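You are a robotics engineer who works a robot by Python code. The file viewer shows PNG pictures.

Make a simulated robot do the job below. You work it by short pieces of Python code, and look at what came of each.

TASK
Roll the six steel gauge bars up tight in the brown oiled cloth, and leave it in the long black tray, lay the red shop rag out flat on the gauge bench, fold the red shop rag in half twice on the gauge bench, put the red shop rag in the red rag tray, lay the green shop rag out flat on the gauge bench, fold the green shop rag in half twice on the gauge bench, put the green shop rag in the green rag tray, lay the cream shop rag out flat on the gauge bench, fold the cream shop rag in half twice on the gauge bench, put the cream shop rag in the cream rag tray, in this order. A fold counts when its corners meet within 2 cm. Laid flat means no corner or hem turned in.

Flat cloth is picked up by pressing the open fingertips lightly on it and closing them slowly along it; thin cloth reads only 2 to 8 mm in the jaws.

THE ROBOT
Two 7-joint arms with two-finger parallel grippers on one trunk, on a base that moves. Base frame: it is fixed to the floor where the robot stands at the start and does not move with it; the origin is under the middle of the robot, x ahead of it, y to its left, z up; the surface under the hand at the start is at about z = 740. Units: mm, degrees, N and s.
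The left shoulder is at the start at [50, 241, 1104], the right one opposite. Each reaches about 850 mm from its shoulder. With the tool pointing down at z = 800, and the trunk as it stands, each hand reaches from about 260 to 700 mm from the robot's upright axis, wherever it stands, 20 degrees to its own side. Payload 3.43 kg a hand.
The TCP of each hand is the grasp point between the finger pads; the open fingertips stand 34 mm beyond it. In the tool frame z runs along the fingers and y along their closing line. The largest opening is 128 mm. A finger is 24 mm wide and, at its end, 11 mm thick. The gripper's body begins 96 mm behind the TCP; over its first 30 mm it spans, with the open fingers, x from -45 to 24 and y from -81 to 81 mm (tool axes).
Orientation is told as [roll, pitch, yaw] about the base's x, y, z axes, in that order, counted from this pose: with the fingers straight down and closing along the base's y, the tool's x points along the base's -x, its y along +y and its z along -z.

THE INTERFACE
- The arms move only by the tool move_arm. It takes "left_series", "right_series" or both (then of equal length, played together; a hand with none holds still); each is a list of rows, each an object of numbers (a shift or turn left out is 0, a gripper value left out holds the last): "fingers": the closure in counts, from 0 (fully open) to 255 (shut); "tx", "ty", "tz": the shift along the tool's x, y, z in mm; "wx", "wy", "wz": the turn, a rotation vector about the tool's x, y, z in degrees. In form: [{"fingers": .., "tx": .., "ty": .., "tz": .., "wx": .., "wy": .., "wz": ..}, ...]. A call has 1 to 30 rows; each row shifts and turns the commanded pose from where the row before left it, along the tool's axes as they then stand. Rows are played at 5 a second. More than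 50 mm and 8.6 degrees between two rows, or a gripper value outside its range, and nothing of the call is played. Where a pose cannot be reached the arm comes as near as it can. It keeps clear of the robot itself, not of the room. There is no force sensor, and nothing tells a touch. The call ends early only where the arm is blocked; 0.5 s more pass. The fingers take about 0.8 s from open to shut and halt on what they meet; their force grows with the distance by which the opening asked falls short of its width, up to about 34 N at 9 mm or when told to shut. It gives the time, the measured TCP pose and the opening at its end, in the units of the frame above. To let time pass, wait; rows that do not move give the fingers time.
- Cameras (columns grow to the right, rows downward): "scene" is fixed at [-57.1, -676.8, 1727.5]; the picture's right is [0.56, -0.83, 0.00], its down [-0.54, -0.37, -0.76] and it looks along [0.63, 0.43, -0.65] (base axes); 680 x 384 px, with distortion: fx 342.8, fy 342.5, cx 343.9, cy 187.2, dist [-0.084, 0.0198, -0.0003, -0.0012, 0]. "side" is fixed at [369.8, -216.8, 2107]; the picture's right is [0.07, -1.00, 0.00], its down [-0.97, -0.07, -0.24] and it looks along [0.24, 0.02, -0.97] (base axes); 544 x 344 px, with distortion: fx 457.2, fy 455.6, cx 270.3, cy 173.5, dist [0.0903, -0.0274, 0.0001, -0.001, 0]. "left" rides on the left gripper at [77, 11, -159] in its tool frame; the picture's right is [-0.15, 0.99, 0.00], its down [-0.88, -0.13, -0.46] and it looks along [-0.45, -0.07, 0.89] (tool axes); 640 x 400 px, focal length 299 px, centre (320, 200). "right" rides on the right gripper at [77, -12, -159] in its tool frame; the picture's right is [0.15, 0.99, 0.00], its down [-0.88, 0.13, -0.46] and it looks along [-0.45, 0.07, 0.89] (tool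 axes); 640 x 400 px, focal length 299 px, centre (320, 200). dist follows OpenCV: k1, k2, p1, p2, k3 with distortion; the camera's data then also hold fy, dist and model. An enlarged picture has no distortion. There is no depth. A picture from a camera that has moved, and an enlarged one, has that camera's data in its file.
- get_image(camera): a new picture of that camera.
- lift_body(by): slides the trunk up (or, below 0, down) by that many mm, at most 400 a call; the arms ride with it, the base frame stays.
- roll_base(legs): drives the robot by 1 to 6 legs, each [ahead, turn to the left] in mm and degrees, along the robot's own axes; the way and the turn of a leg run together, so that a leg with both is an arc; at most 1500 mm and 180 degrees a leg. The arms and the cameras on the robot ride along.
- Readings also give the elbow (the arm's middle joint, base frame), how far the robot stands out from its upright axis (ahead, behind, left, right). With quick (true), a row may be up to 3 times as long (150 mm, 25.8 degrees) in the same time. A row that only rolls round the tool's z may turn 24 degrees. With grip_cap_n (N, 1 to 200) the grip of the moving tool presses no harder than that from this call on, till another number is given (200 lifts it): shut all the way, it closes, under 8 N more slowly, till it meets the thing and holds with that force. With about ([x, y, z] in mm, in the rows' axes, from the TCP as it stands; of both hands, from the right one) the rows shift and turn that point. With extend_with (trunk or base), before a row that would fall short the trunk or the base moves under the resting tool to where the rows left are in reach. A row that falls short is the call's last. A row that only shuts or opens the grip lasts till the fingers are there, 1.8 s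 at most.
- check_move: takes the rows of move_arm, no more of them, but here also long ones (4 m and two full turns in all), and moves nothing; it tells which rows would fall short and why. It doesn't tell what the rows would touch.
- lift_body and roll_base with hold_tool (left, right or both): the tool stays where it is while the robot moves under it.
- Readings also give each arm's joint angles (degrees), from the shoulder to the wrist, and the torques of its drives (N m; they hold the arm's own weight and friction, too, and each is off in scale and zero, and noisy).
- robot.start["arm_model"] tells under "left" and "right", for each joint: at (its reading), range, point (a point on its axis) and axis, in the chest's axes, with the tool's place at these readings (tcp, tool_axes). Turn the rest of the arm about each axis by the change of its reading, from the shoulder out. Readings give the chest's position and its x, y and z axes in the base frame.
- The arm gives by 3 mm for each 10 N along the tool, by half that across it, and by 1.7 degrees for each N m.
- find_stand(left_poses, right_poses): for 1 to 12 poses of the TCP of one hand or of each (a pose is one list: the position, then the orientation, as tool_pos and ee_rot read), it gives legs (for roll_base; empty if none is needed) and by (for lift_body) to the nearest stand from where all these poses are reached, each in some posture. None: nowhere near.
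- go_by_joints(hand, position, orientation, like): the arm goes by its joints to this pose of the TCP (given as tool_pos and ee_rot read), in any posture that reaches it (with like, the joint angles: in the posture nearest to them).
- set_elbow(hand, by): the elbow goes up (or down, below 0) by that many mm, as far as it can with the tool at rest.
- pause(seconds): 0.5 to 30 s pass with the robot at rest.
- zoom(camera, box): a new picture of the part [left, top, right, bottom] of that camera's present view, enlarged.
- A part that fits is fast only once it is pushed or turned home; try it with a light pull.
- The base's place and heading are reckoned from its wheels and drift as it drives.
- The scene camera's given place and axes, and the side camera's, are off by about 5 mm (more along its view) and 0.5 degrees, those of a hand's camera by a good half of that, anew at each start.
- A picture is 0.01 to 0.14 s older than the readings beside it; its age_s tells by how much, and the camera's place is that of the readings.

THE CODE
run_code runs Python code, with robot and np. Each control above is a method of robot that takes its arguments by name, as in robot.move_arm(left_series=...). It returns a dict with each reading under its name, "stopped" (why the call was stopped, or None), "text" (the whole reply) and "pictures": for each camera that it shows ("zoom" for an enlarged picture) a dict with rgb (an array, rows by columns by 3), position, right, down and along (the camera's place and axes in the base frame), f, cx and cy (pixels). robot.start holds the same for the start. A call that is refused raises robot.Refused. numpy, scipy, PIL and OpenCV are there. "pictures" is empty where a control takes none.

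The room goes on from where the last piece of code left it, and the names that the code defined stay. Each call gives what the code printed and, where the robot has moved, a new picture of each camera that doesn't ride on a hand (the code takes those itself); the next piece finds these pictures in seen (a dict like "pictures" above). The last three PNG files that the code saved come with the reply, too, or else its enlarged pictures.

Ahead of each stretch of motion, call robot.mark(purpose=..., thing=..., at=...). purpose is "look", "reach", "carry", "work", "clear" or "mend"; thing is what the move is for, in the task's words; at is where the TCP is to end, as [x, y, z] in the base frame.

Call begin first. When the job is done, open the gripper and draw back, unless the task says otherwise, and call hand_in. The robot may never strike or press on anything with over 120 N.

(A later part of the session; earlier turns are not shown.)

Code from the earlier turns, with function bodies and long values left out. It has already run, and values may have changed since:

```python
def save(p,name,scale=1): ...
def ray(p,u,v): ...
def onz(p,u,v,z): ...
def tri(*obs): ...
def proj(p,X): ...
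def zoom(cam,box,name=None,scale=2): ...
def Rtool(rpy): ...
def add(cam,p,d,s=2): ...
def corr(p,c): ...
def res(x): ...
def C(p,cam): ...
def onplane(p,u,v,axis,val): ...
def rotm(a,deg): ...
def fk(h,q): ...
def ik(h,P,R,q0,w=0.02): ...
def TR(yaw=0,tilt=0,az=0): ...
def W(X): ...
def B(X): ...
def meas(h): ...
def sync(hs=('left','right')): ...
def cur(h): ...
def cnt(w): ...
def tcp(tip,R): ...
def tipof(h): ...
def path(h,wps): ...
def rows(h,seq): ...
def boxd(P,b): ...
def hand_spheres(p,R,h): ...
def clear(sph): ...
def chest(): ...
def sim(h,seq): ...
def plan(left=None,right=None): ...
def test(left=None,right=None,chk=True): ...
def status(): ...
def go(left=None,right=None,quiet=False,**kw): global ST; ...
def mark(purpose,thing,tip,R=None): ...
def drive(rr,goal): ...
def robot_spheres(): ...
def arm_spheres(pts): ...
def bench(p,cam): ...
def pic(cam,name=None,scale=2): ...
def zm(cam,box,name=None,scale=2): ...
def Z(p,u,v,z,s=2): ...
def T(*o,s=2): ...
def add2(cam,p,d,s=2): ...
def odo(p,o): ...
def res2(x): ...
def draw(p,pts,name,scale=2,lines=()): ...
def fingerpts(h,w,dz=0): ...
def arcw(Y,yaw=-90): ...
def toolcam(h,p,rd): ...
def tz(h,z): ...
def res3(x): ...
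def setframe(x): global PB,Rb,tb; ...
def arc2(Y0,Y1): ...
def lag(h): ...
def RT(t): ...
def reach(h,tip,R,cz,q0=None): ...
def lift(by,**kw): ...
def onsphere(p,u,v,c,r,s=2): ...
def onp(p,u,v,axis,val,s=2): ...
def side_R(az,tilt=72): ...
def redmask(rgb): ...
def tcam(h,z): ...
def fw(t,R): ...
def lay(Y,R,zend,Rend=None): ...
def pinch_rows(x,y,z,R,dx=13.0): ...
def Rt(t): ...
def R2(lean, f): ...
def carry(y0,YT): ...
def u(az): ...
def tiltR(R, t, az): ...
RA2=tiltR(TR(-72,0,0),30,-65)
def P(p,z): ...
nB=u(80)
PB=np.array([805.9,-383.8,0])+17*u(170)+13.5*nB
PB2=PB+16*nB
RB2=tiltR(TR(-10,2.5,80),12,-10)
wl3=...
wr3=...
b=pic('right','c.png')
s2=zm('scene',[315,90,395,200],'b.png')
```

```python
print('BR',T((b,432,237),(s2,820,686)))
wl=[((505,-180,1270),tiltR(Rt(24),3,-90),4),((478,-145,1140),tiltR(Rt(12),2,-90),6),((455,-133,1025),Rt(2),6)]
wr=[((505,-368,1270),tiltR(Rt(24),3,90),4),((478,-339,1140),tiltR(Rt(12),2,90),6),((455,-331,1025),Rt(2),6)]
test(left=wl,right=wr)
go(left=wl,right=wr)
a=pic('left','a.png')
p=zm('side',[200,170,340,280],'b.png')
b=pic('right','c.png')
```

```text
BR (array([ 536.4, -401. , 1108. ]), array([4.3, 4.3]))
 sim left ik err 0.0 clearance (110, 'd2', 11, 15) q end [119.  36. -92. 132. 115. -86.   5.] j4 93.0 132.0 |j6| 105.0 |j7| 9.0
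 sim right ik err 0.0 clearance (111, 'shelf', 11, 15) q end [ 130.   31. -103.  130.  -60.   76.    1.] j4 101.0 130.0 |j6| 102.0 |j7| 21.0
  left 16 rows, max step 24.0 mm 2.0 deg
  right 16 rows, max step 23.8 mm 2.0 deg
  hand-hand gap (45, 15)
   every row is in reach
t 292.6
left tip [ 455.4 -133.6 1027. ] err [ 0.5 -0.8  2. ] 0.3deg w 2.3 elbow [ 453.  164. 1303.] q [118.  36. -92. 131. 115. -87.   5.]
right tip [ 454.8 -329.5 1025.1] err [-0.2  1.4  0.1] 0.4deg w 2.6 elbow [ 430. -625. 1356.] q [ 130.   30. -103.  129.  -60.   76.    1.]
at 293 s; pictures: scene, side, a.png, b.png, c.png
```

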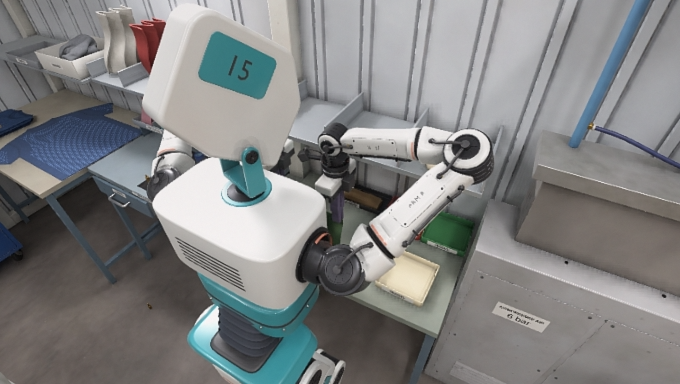

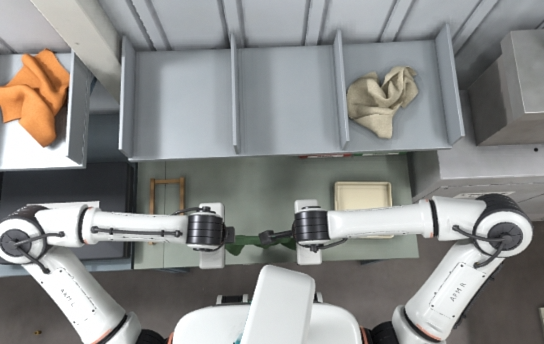

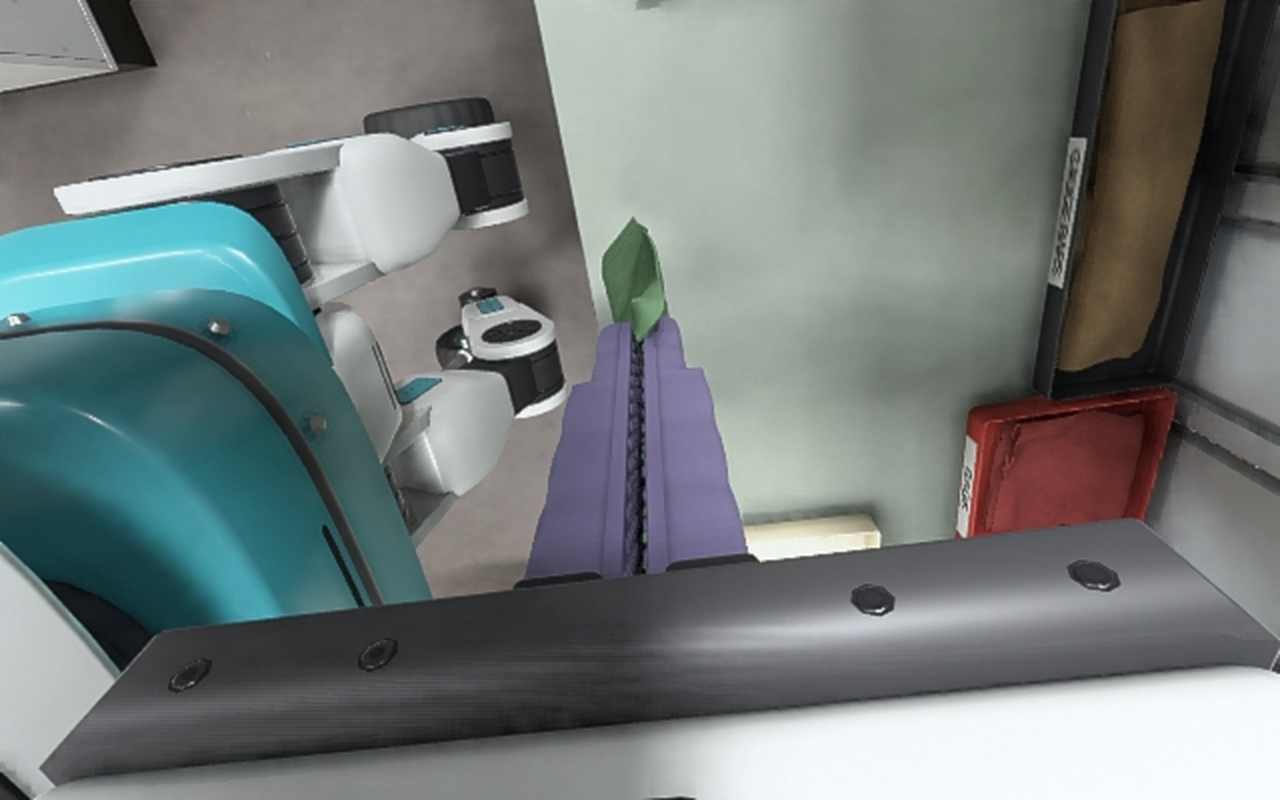

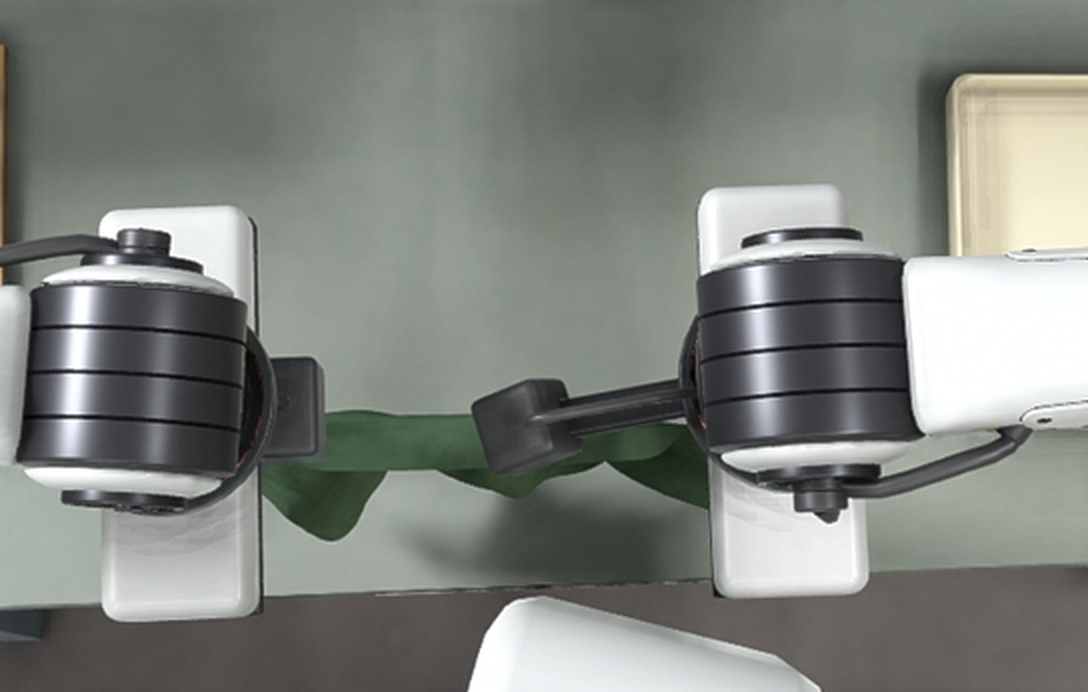

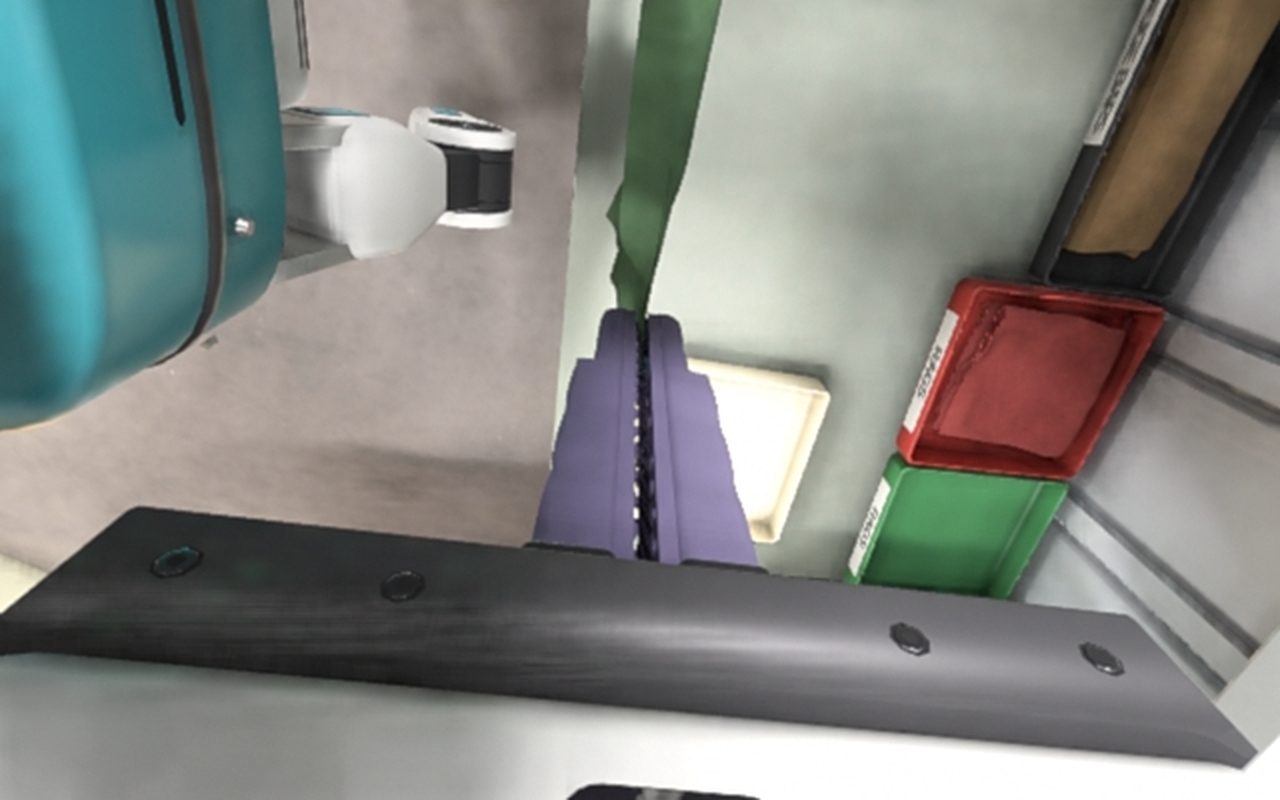

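```python
def lay2(Y,Y2,xe=667):
    return [((396,Y,985),Rt(-5),4),((386,Y,918),Rt(-6),4),((450,Y2,885),Rt(6),4),((555,Y2,828),Rt(20),5),((632,Y2,778),Rt(24),5),((xe,Y2,755),Rt(22),4)]
wl=lay2(-130,-128); wr=lay2(-333,-335)
test(left=wl,right=wr)
```

```text
sim left ik err 0.0 clearance (52, 'shelf', 25, 25) q end [  89.   25. -123.  104.   55.  -57.    6.] j4 104.0 144.0 |j6| 86.0 |j7| 19.0
 sim right ik err 0.0 clearance (43, 'shelf', 25, 25) q end [  98.   15. -135.  101. -120.   47.   14.] j4 101.0 141.0 |j6| 76.0 |j7| 27.0
  left 26 rows, max step 24.3 mm 3.0 deg
  right 26 rows, max step 24.3 mm 3.0 deg
  hand-hand gap (46, 0)
   every row is in reach
at 293 s; pictures: scene, side
```

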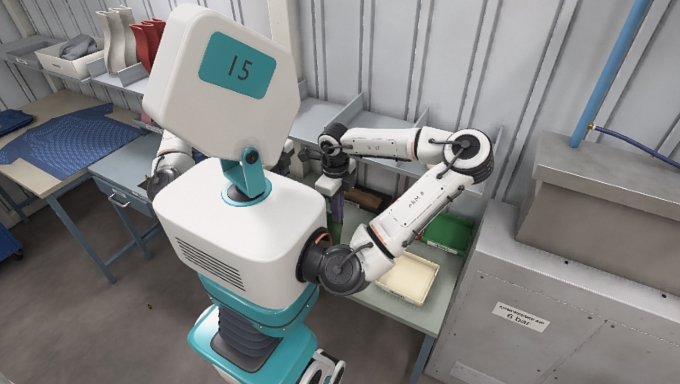

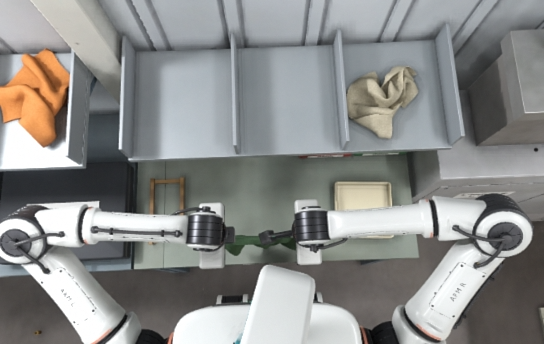

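```python
def lay2(Y,Y2,xe=667):
    return [((390,Y,1000),Rt(-5),4),((384,Y,918),Rt(-6),5),((450,Y2,885),Rt(6),4),((555,Y2,828),Rt(20),5),((632,Y2,778),Rt(22),5),((xe,Y2,755),Rt(19),4)]
wl=lay2(-130,-128); wr=lay2(-333,-335)
test(left=wl,right=wr)
mark('carry','green shop rag',(667,-128,755))
go(left=wl,right=wr)
a=pic('left','a.png')
p=zm('side',[195,150,335,265],'b.png')
b=pic('right','c.png')
```

```text
sim left ik err 0.0 clearance (43, 'shelf', 25, 26) q end [  90.   25. -123.  101.   60.  -56.    1.] j4 101.0 144.0 |j6| 86.0 |j7| 19.0
 sim right ik err 0.0 clearance (35, 'shelf', 26, 26) q end [  99.   15. -135.   99. -113.   46.    7.] j4 99.0 142.0 |j6| 76.0 |j7| 27.0
  left 27 rows, max step 24.2 mm 3.0 deg
  right 27 rows, max step 24.2 mm 3.0 deg
  hand-hand gap (46, 0)
   every row is in reach
t 299.1
left tip [ 664.8 -129.7  757.1] err [-2.2 -1.7  2.1] 0.2deg w 2.3 elbow [ 508.  117. 1169.] q [  90.   25. -122.  101.   60.  -56.    1.]
right tip [ 664.9 -330.   756.1] err [-1.9  4.7  1.2] 0.8deg w 2.6 elbow [ 512. -571. 1186.] q [  92.   19. -126.   99. -116.   53.    4.]
at 299 s; pictures: scene, side, a.png, b.png, c.png
```

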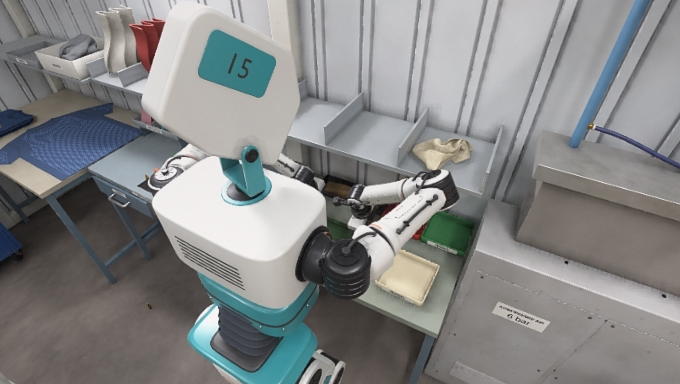

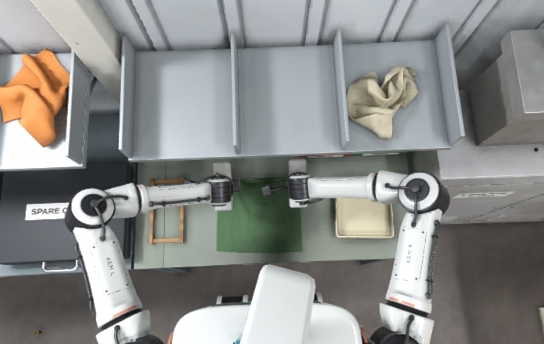

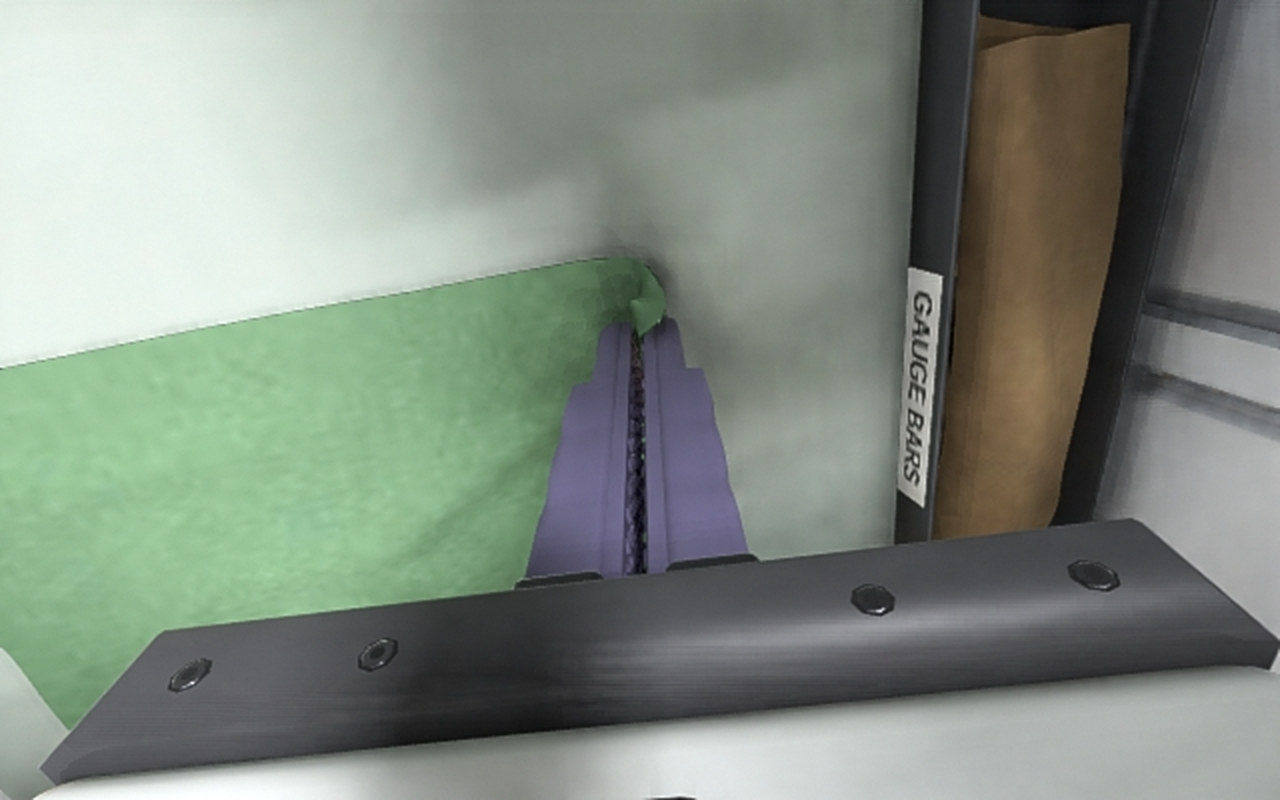

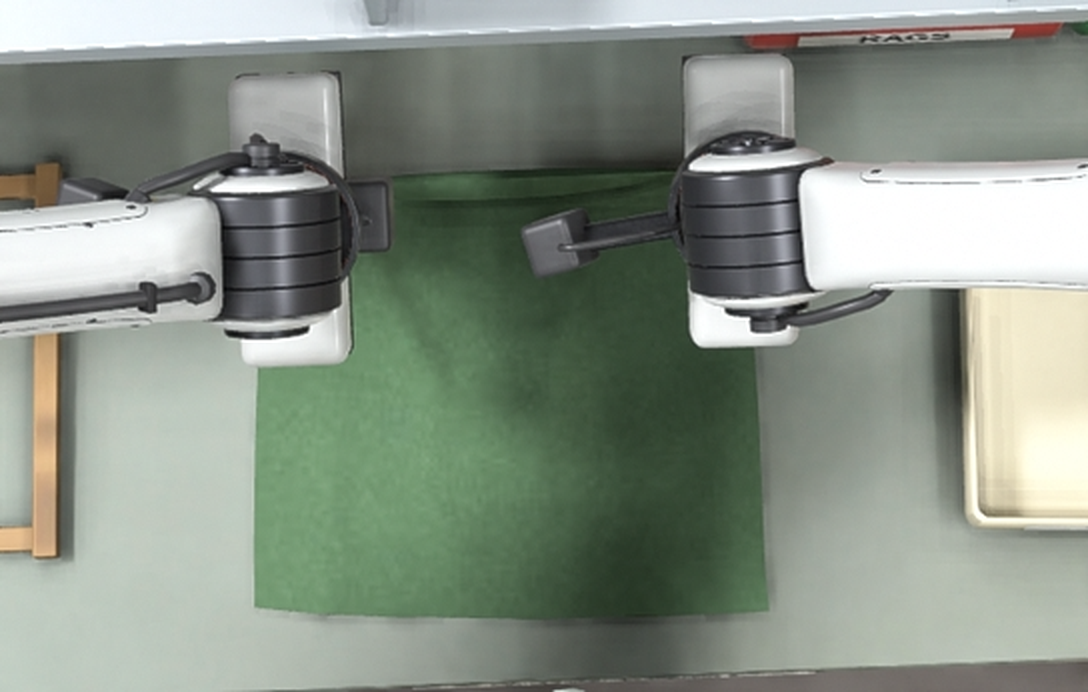

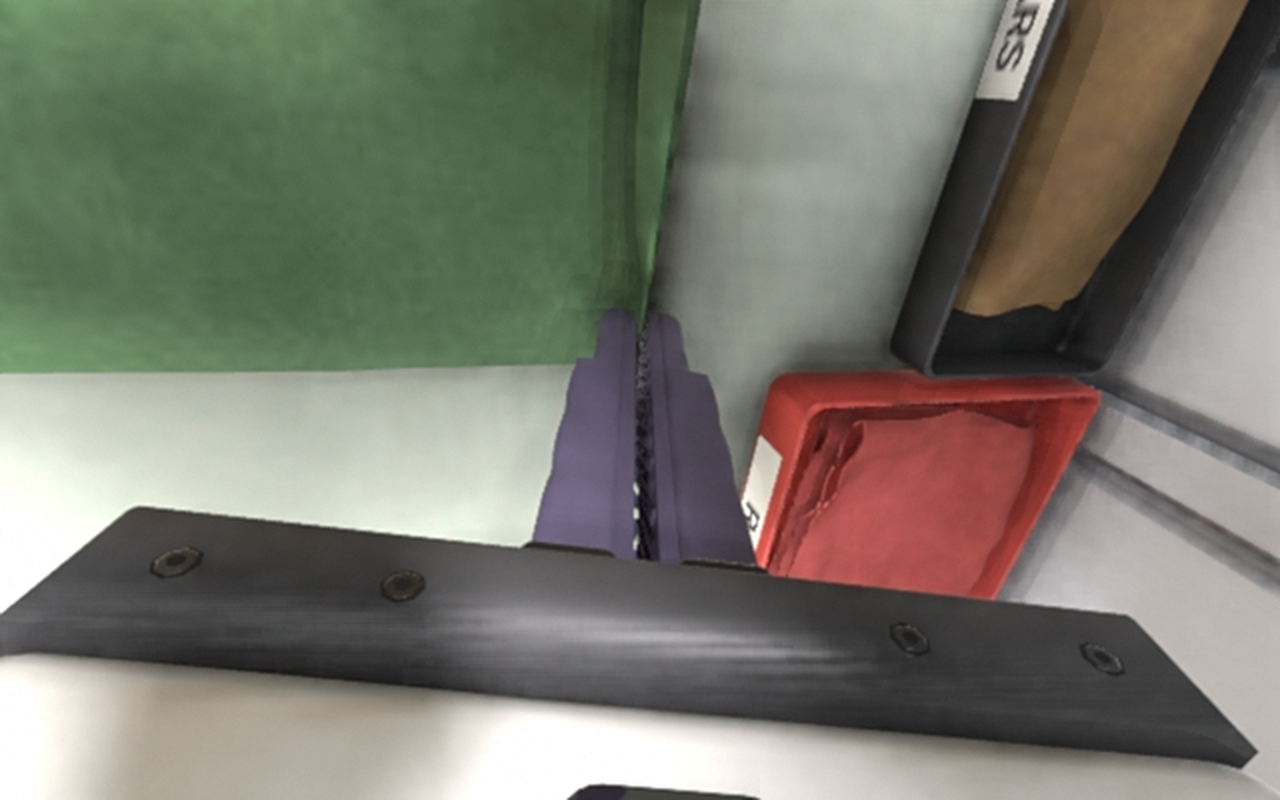

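```python
print([Z(p,*uv,741.5) for uv in [(255,606),(500,616),(768,610),(258,370),(755,350)]])
wl=[((666,-129.5,750),Rt(17),2),(None,None,1,12),((682,-129.5,754),Rt(17),3,[24,36,36])]
wr=[((666,-330,750),Rt(17),2),(None,None,1,12),((682,-330,754),Rt(17),3,[24,36,36])]
mark('clear','green shop rag',(682,-129.5,754))
go(left=wl,right=wr)
a=zm('left',[200,80,440,240],'a.png')
b=zm('right',[200,40,440,220],'c.png')
p=zm('side',[195,150,335,265],'b.png')
```

```text
[array([455.4, -92.9, 741.5]), array([ 446. , -214.4,  741.5]), array([ 444.1, -347.4,  741.5]), array([573.9, -95.3, 741.5]), array([ 574.7, -347.8,  741.5])]
t 305.6
left tip [ 682.3 -129.1  756.6] err [0.5 0.2 2.6] 0.4deg w 36.4 elbow [ 513.  106. 1170.] q [  89.   24. -121.   95.   66.  -56.   -6.]
right tip [ 680.9 -328.5  754.1] err [-1.1  1.5  0.1] 0.1deg w 36.8 elbow [ 516. -565. 1182.] q [  92.   18. -125.   93. -111.   53.   -3.]
at 306 s; pictures: scene, side, a.png, c.png, b.png
```

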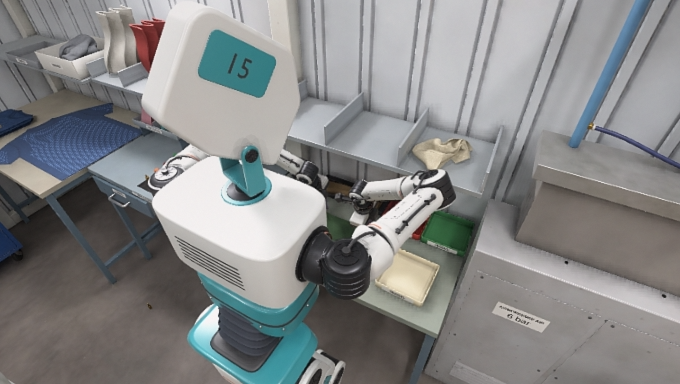

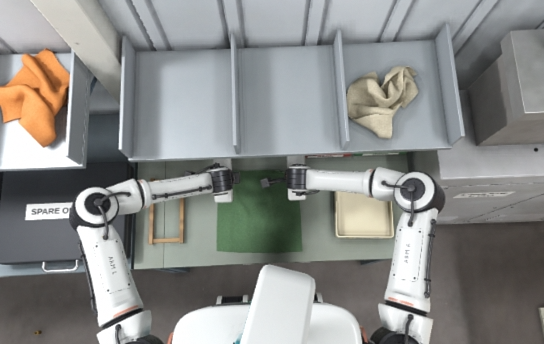

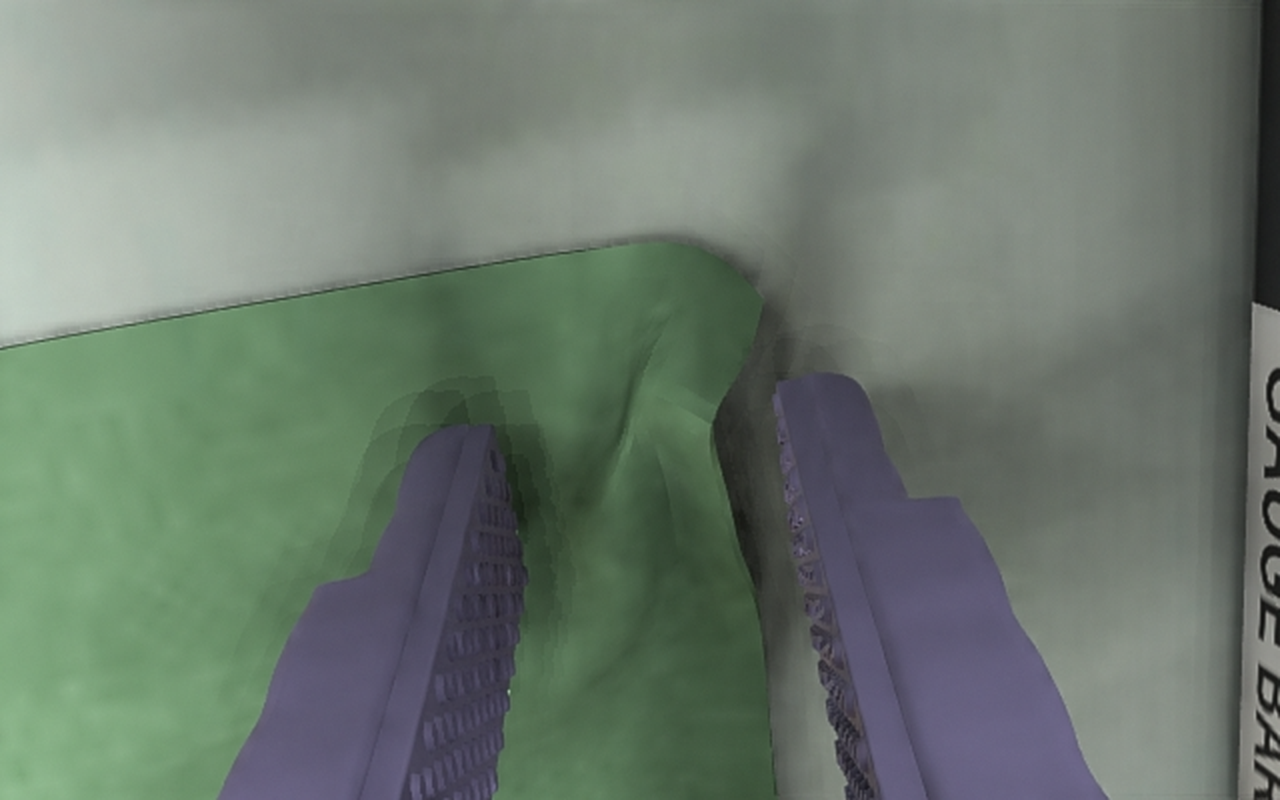

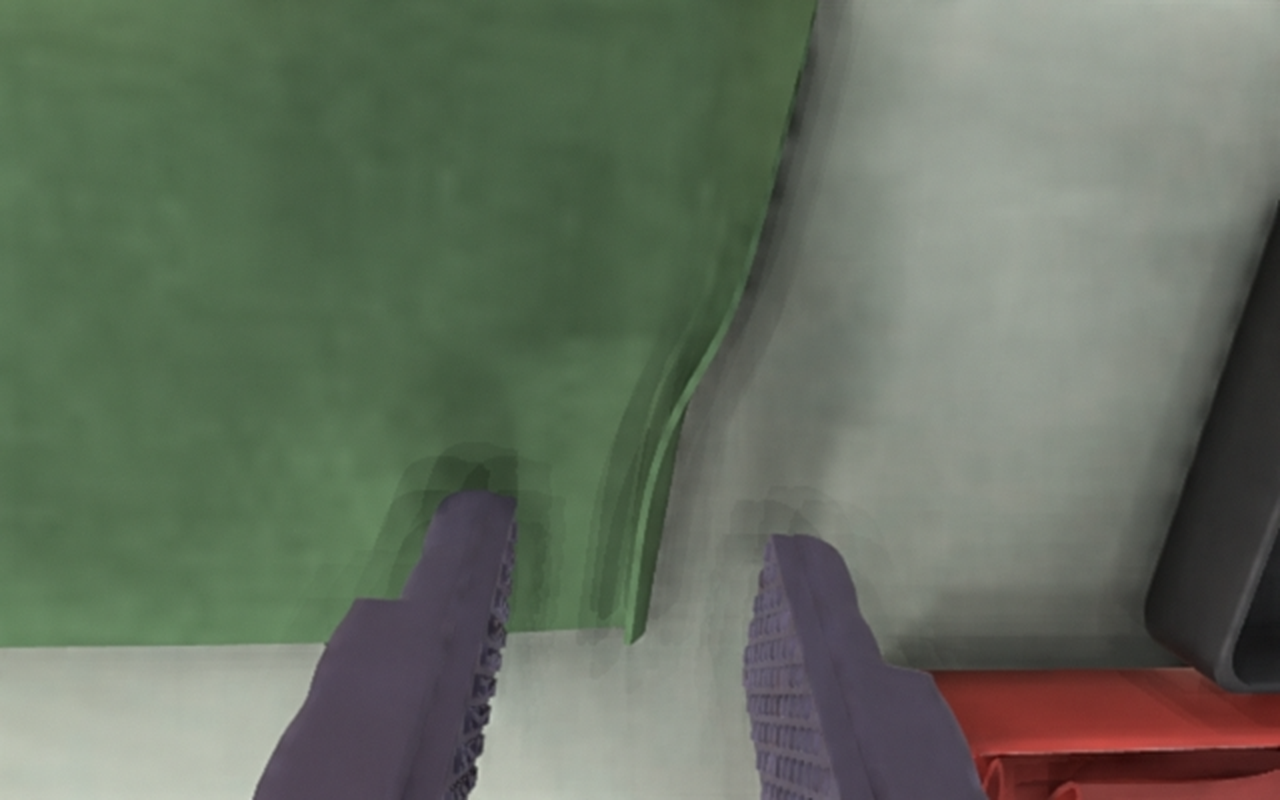

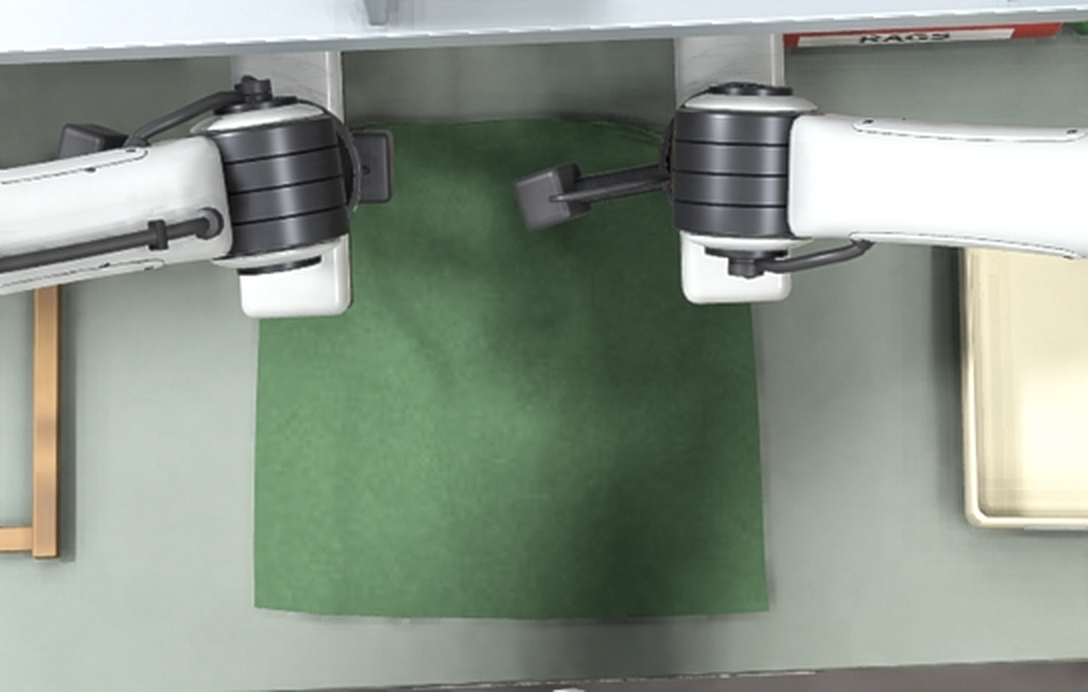

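```python
print('FL',[Z(a,763,298,z) for z in (742,750,756)],'kink',Z(a,712,425,752),'side',Z(a,650,242,742))
print('FR',Z(b,632,641,753),Z(b,645,632,742))
wl=[((680,-127,750),Rt(20),2,24),((713,-113,749.5),Rt(20),4),((713,-113,745),Rt(20),2),(None,None,1),((706,-115,766),Rt(20),3)]
wr=[((680,-331,751),Rt(20),2,24),((706,-332,750.7),Rt(20),4),((706,-332,746),Rt(20),2),(None,None,1),((698,-331,768),Rt(21),3)]
test(left=wl,right=wr)
mark('work','green shop rag',(713,-113,745))
go(left=wl,right=wr)
a=zm('left',[200,80,440,240],'a.png')
b=zm('right',[200,40,440,220],'c.png')
p=zm('side',[195,150,335,265],'b.png')
```

```text
FL [array([ 705.3, -113.1,  742. ]), array([ 702.6, -110.8,  750. ]), array([ 700.5, -109. ,  756. ])] kink [ 692.2 -126.2  752. ] side [ 690.  -101.7  742. ]
FR [ 681.8 -338.8  753. ] [ 687.9 -342.3  742. ]
 sim left ik err 0.0 clearance (20, 'shelf', 26, 11) q end [  90.   26. -121.   95.   64.  -54.   -7.] j4 92.0 99.0 |j6| 55.0 |j7| 8.0
 sim right ik err 0.0 clearance (21, 'shelf', 25, 5) q end [  93.   18. -125.   94. -115.   53.   -0.] j4 89.0 96.0 |j6| 53.0 |j7| 3.0
  left 12 rows, max step 12.3 mm 1.5 deg
  right 12 rows, max step 10.8 mm 1.5 deg
  hand-hand gap (49, 0)
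   every row is in reach
t 308.5
left tip [ 705.3 -114.6  767.4] err [-0.6  0.4  1.4] 0.2deg w 24.2 elbow [ 507.  121. 1180.] q [  91.   26. -122.   95.   65.  -54.   -7.]
right tip [ 698.3 -331.4  767.8] err [ 0.5 -0.3 -0.1] 0.7deg w 24.4 elbow [ 517. -563. 1191.] q [  94.   18. -126.   94. -114.   52.   -0.]
at 308 s; pictures: scene, side, a.png, c.png, b.png
```

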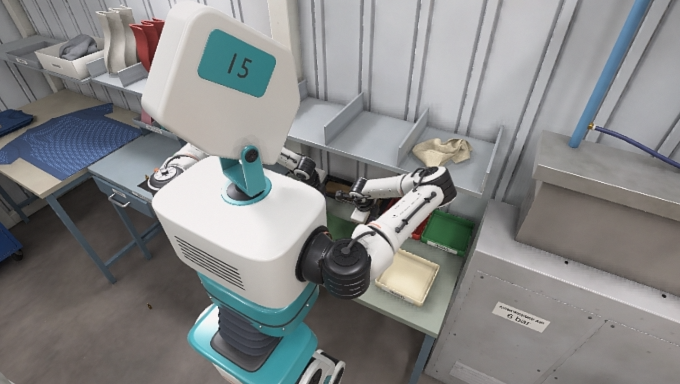

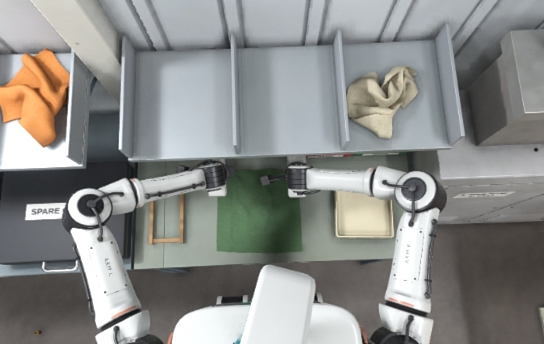

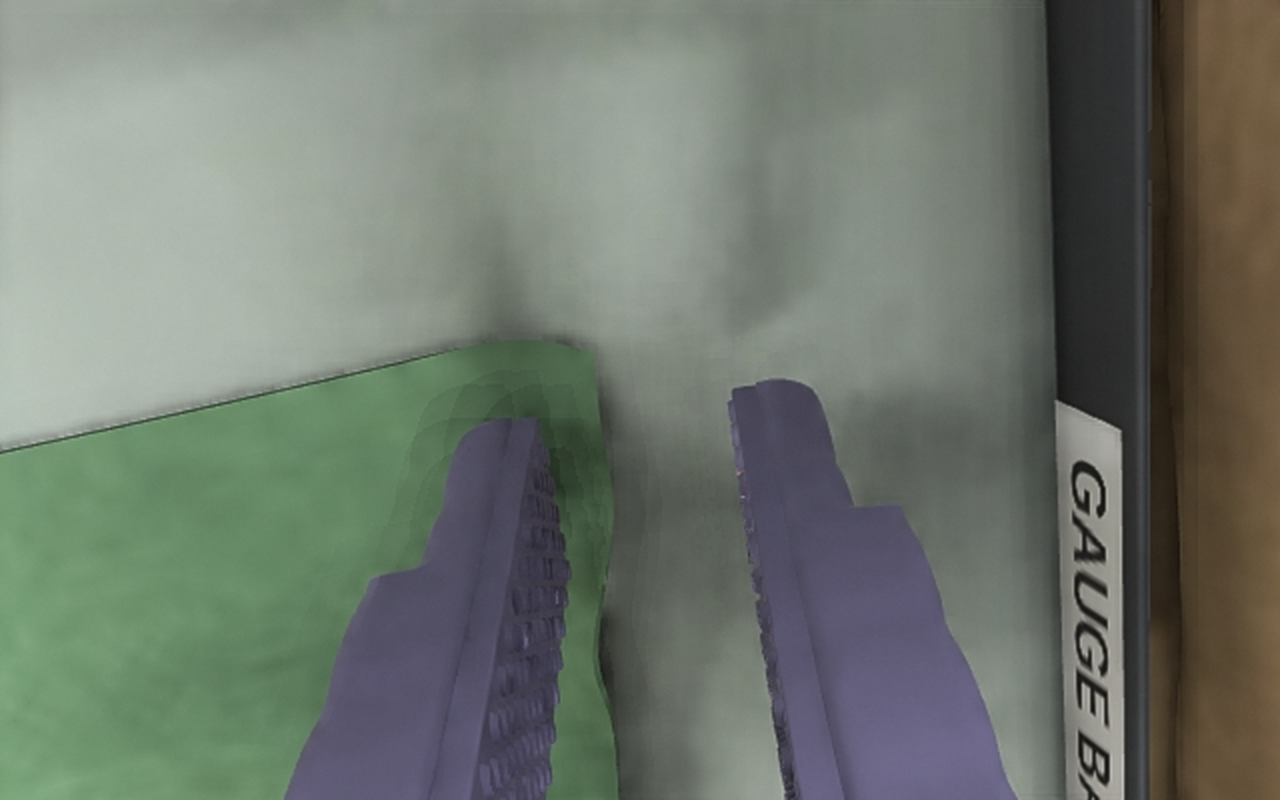

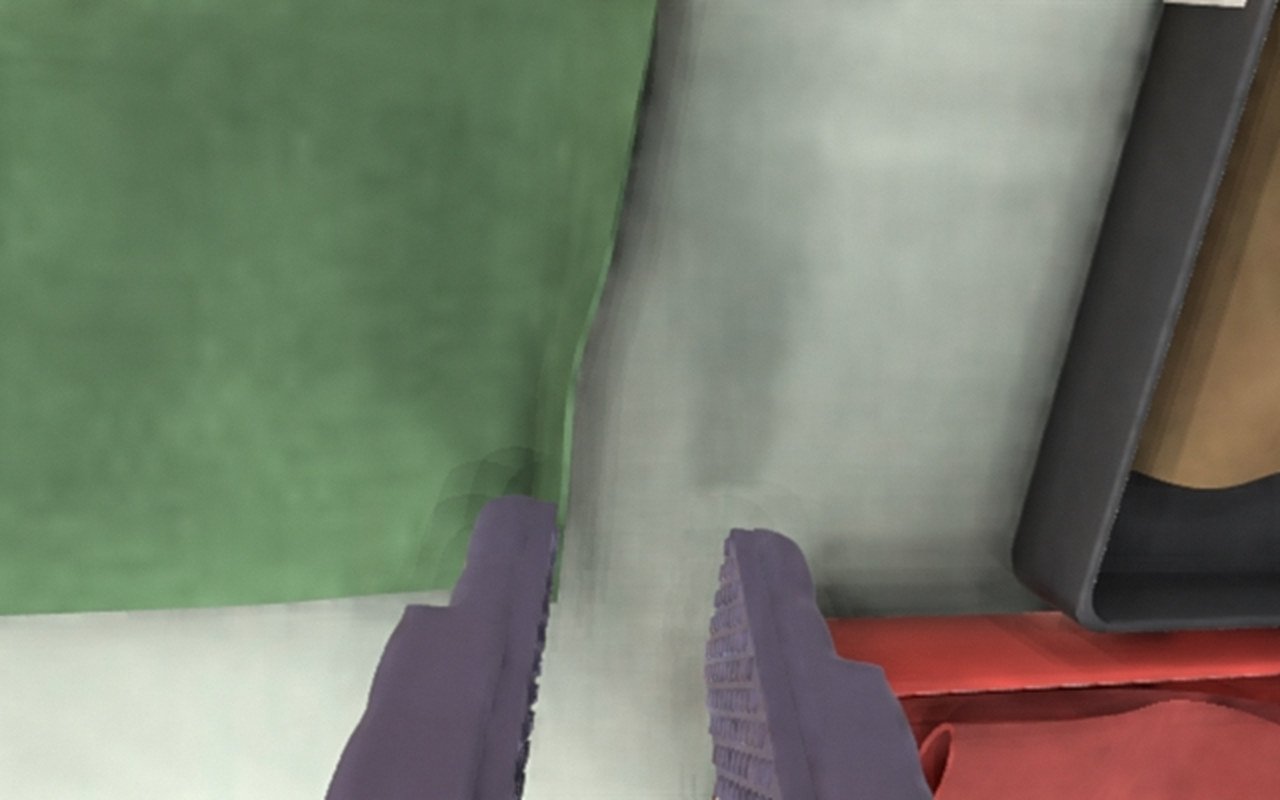

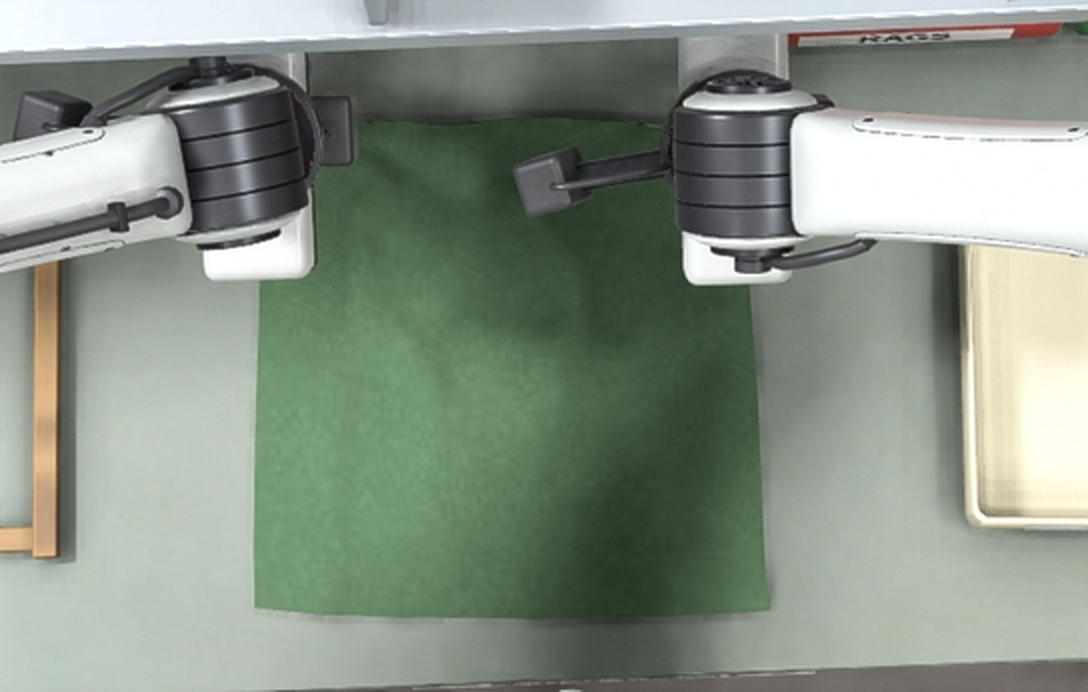

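```python
for uv in [(562,520),(570,400),(605,280),(635,140),(657,0)]: print(uv,[Z(b,*uv,z) for z in (742,748,754)])
print('FL',[Z(a,595,352,z) for z in (742,748)],Z(a,600,660,748),Z(a,615,780,742))
print([Z(p,*uv,742) for uv in [(365,121),(450,124),(520,118),(600,121),(660,125)]])
b3=zm('right',[270,110,350,190],'a.png')
```

```text
(562, 520) [array([ 693.2, -330.7,  742. ]), array([ 691. , -328.5,  748. ]), array([ 688.9, -326.2,  754. ])]
(570, 400) [array([ 692.2, -310.3,  742. ]), array([ 690.1, -308.6,  748. ]), array([ 687.9, -307. ,  754. ])]
(605, 280) [array([ 695.7, -291.2,  742. ]), array([ 693.4, -290.1,  748. ]), array([ 691.2, -289. ,  754. ])]
(635, 140) [array([ 697.7, -270.7,  742. ]), array([ 695.5, -270.2,  748. ]), array([ 693.2, -269.8,  754. ])]
(657, 0) [array([ 698.4, -252. ,  742. ]), array([ 696.1, -252.1,  748. ]), array([ 693.8, -252.2,  754. ])]
FL [array([ 707.4, -104.4,  742. ]), array([ 705.8, -102.5,  748. ])] [ 698.1 -151.3  748. ] [ 698.3 -177.7  742. ]
[array([ 702.2, -152. ,  742. ]), array([ 699., -196.,  742.]), array([ 700.8, -232.4,  742. ]), array([ 697.6, -273.8,  742. ]), array([ 694.3, -304.8,  742. ])]
at 308 s; pictures: a.png
```

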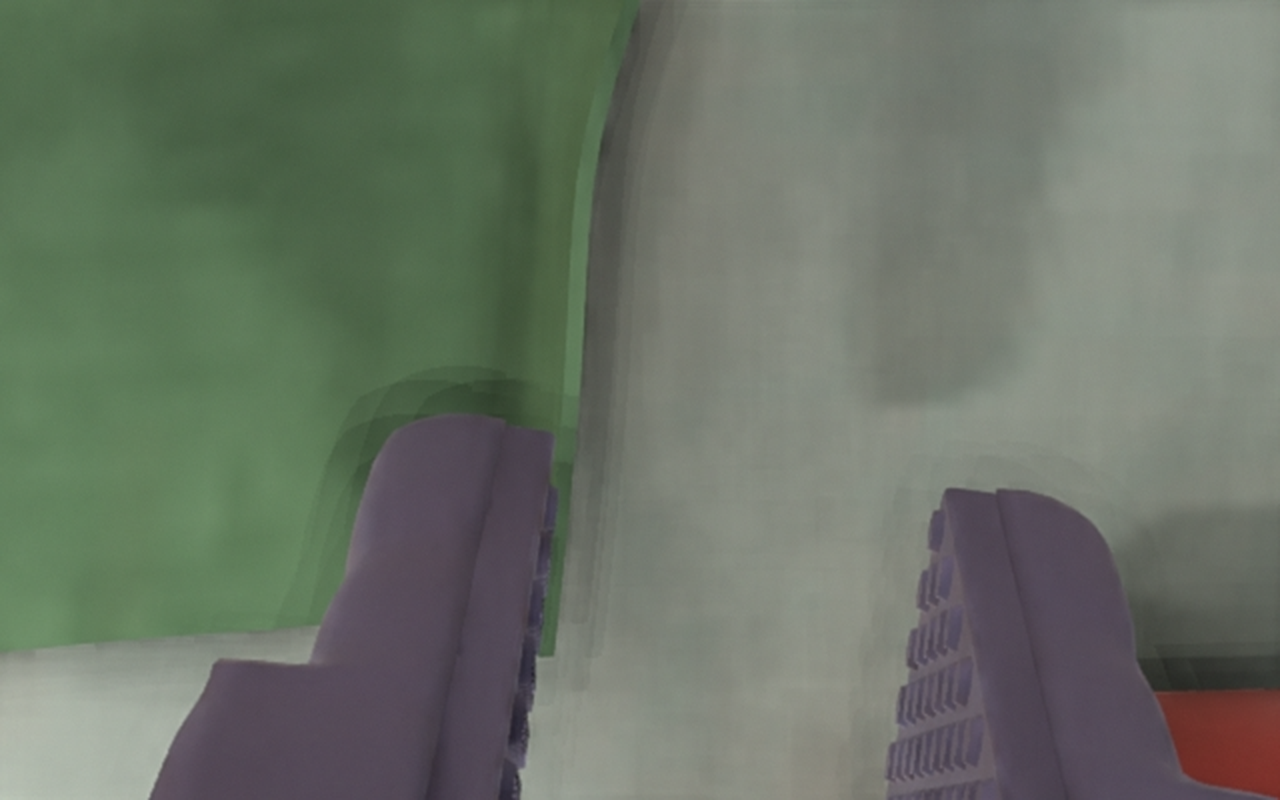

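```python
RF=TR(-90,1.2,0)
wr=[((694,-329,752),Rt(21),2,22),((712,-329,750.5),Rt(22),3),((712,-329,745.8),Rt(22),1),(None,None,10),((702,-329,768),Rt(22),3)]
wl=[((690,-117,772),Rt(18),2),((560,-122,775),Rt(8),6,35),((478,-123,765),RF,5),(None,None,6)]
test(left=wl,right=wr)
go(left=wl,right=wr)
b=zm('right',[200,40,440,220],'c.png')
p=zm('side',[195,150,335,265],'b.png')
a=pic('left','a.png')
```

```text
sim left ik err 0.0 clearance (19, 'shelf', 26, 0) q end [  91.   30. -123.  125.   69.  -63.   10.] j4 96.0 125.0 |j6| 63.0 |j7| 11.0
 sim right ik err 0.0 clearance (24, 'shelf', 25, 4) q end [  93.   18. -126.   94. -116.   52.    1.] j4 89.0 94.0 |j6| 52.0 |j7| 2.0
  left 19 rows, max step 24.5 mm 1.7 deg
  right 19 rows, max step 11.2 mm 0.3 deg
  hand-hand gap (51, 3)
   every row is in reach
t 312.7
left tip [ 478.6 -122.2  767.8] err [0.6 0.6 2.8] 0.3deg w 35.6 elbow [ 500.  138. 1183.] q [  92.   30. -124.  125.   70.  -63.   11.]
right tip [ 701.1 -328.6  768.8] err [-0.7  0.4  0.9] 0.4deg w 22.2 elbow [ 518. -558. 1194.] q [  94.   17. -126.   94. -115.   52.    1.]
at 313 s; pictures: scene, side, c.png, b.png, a.png
```

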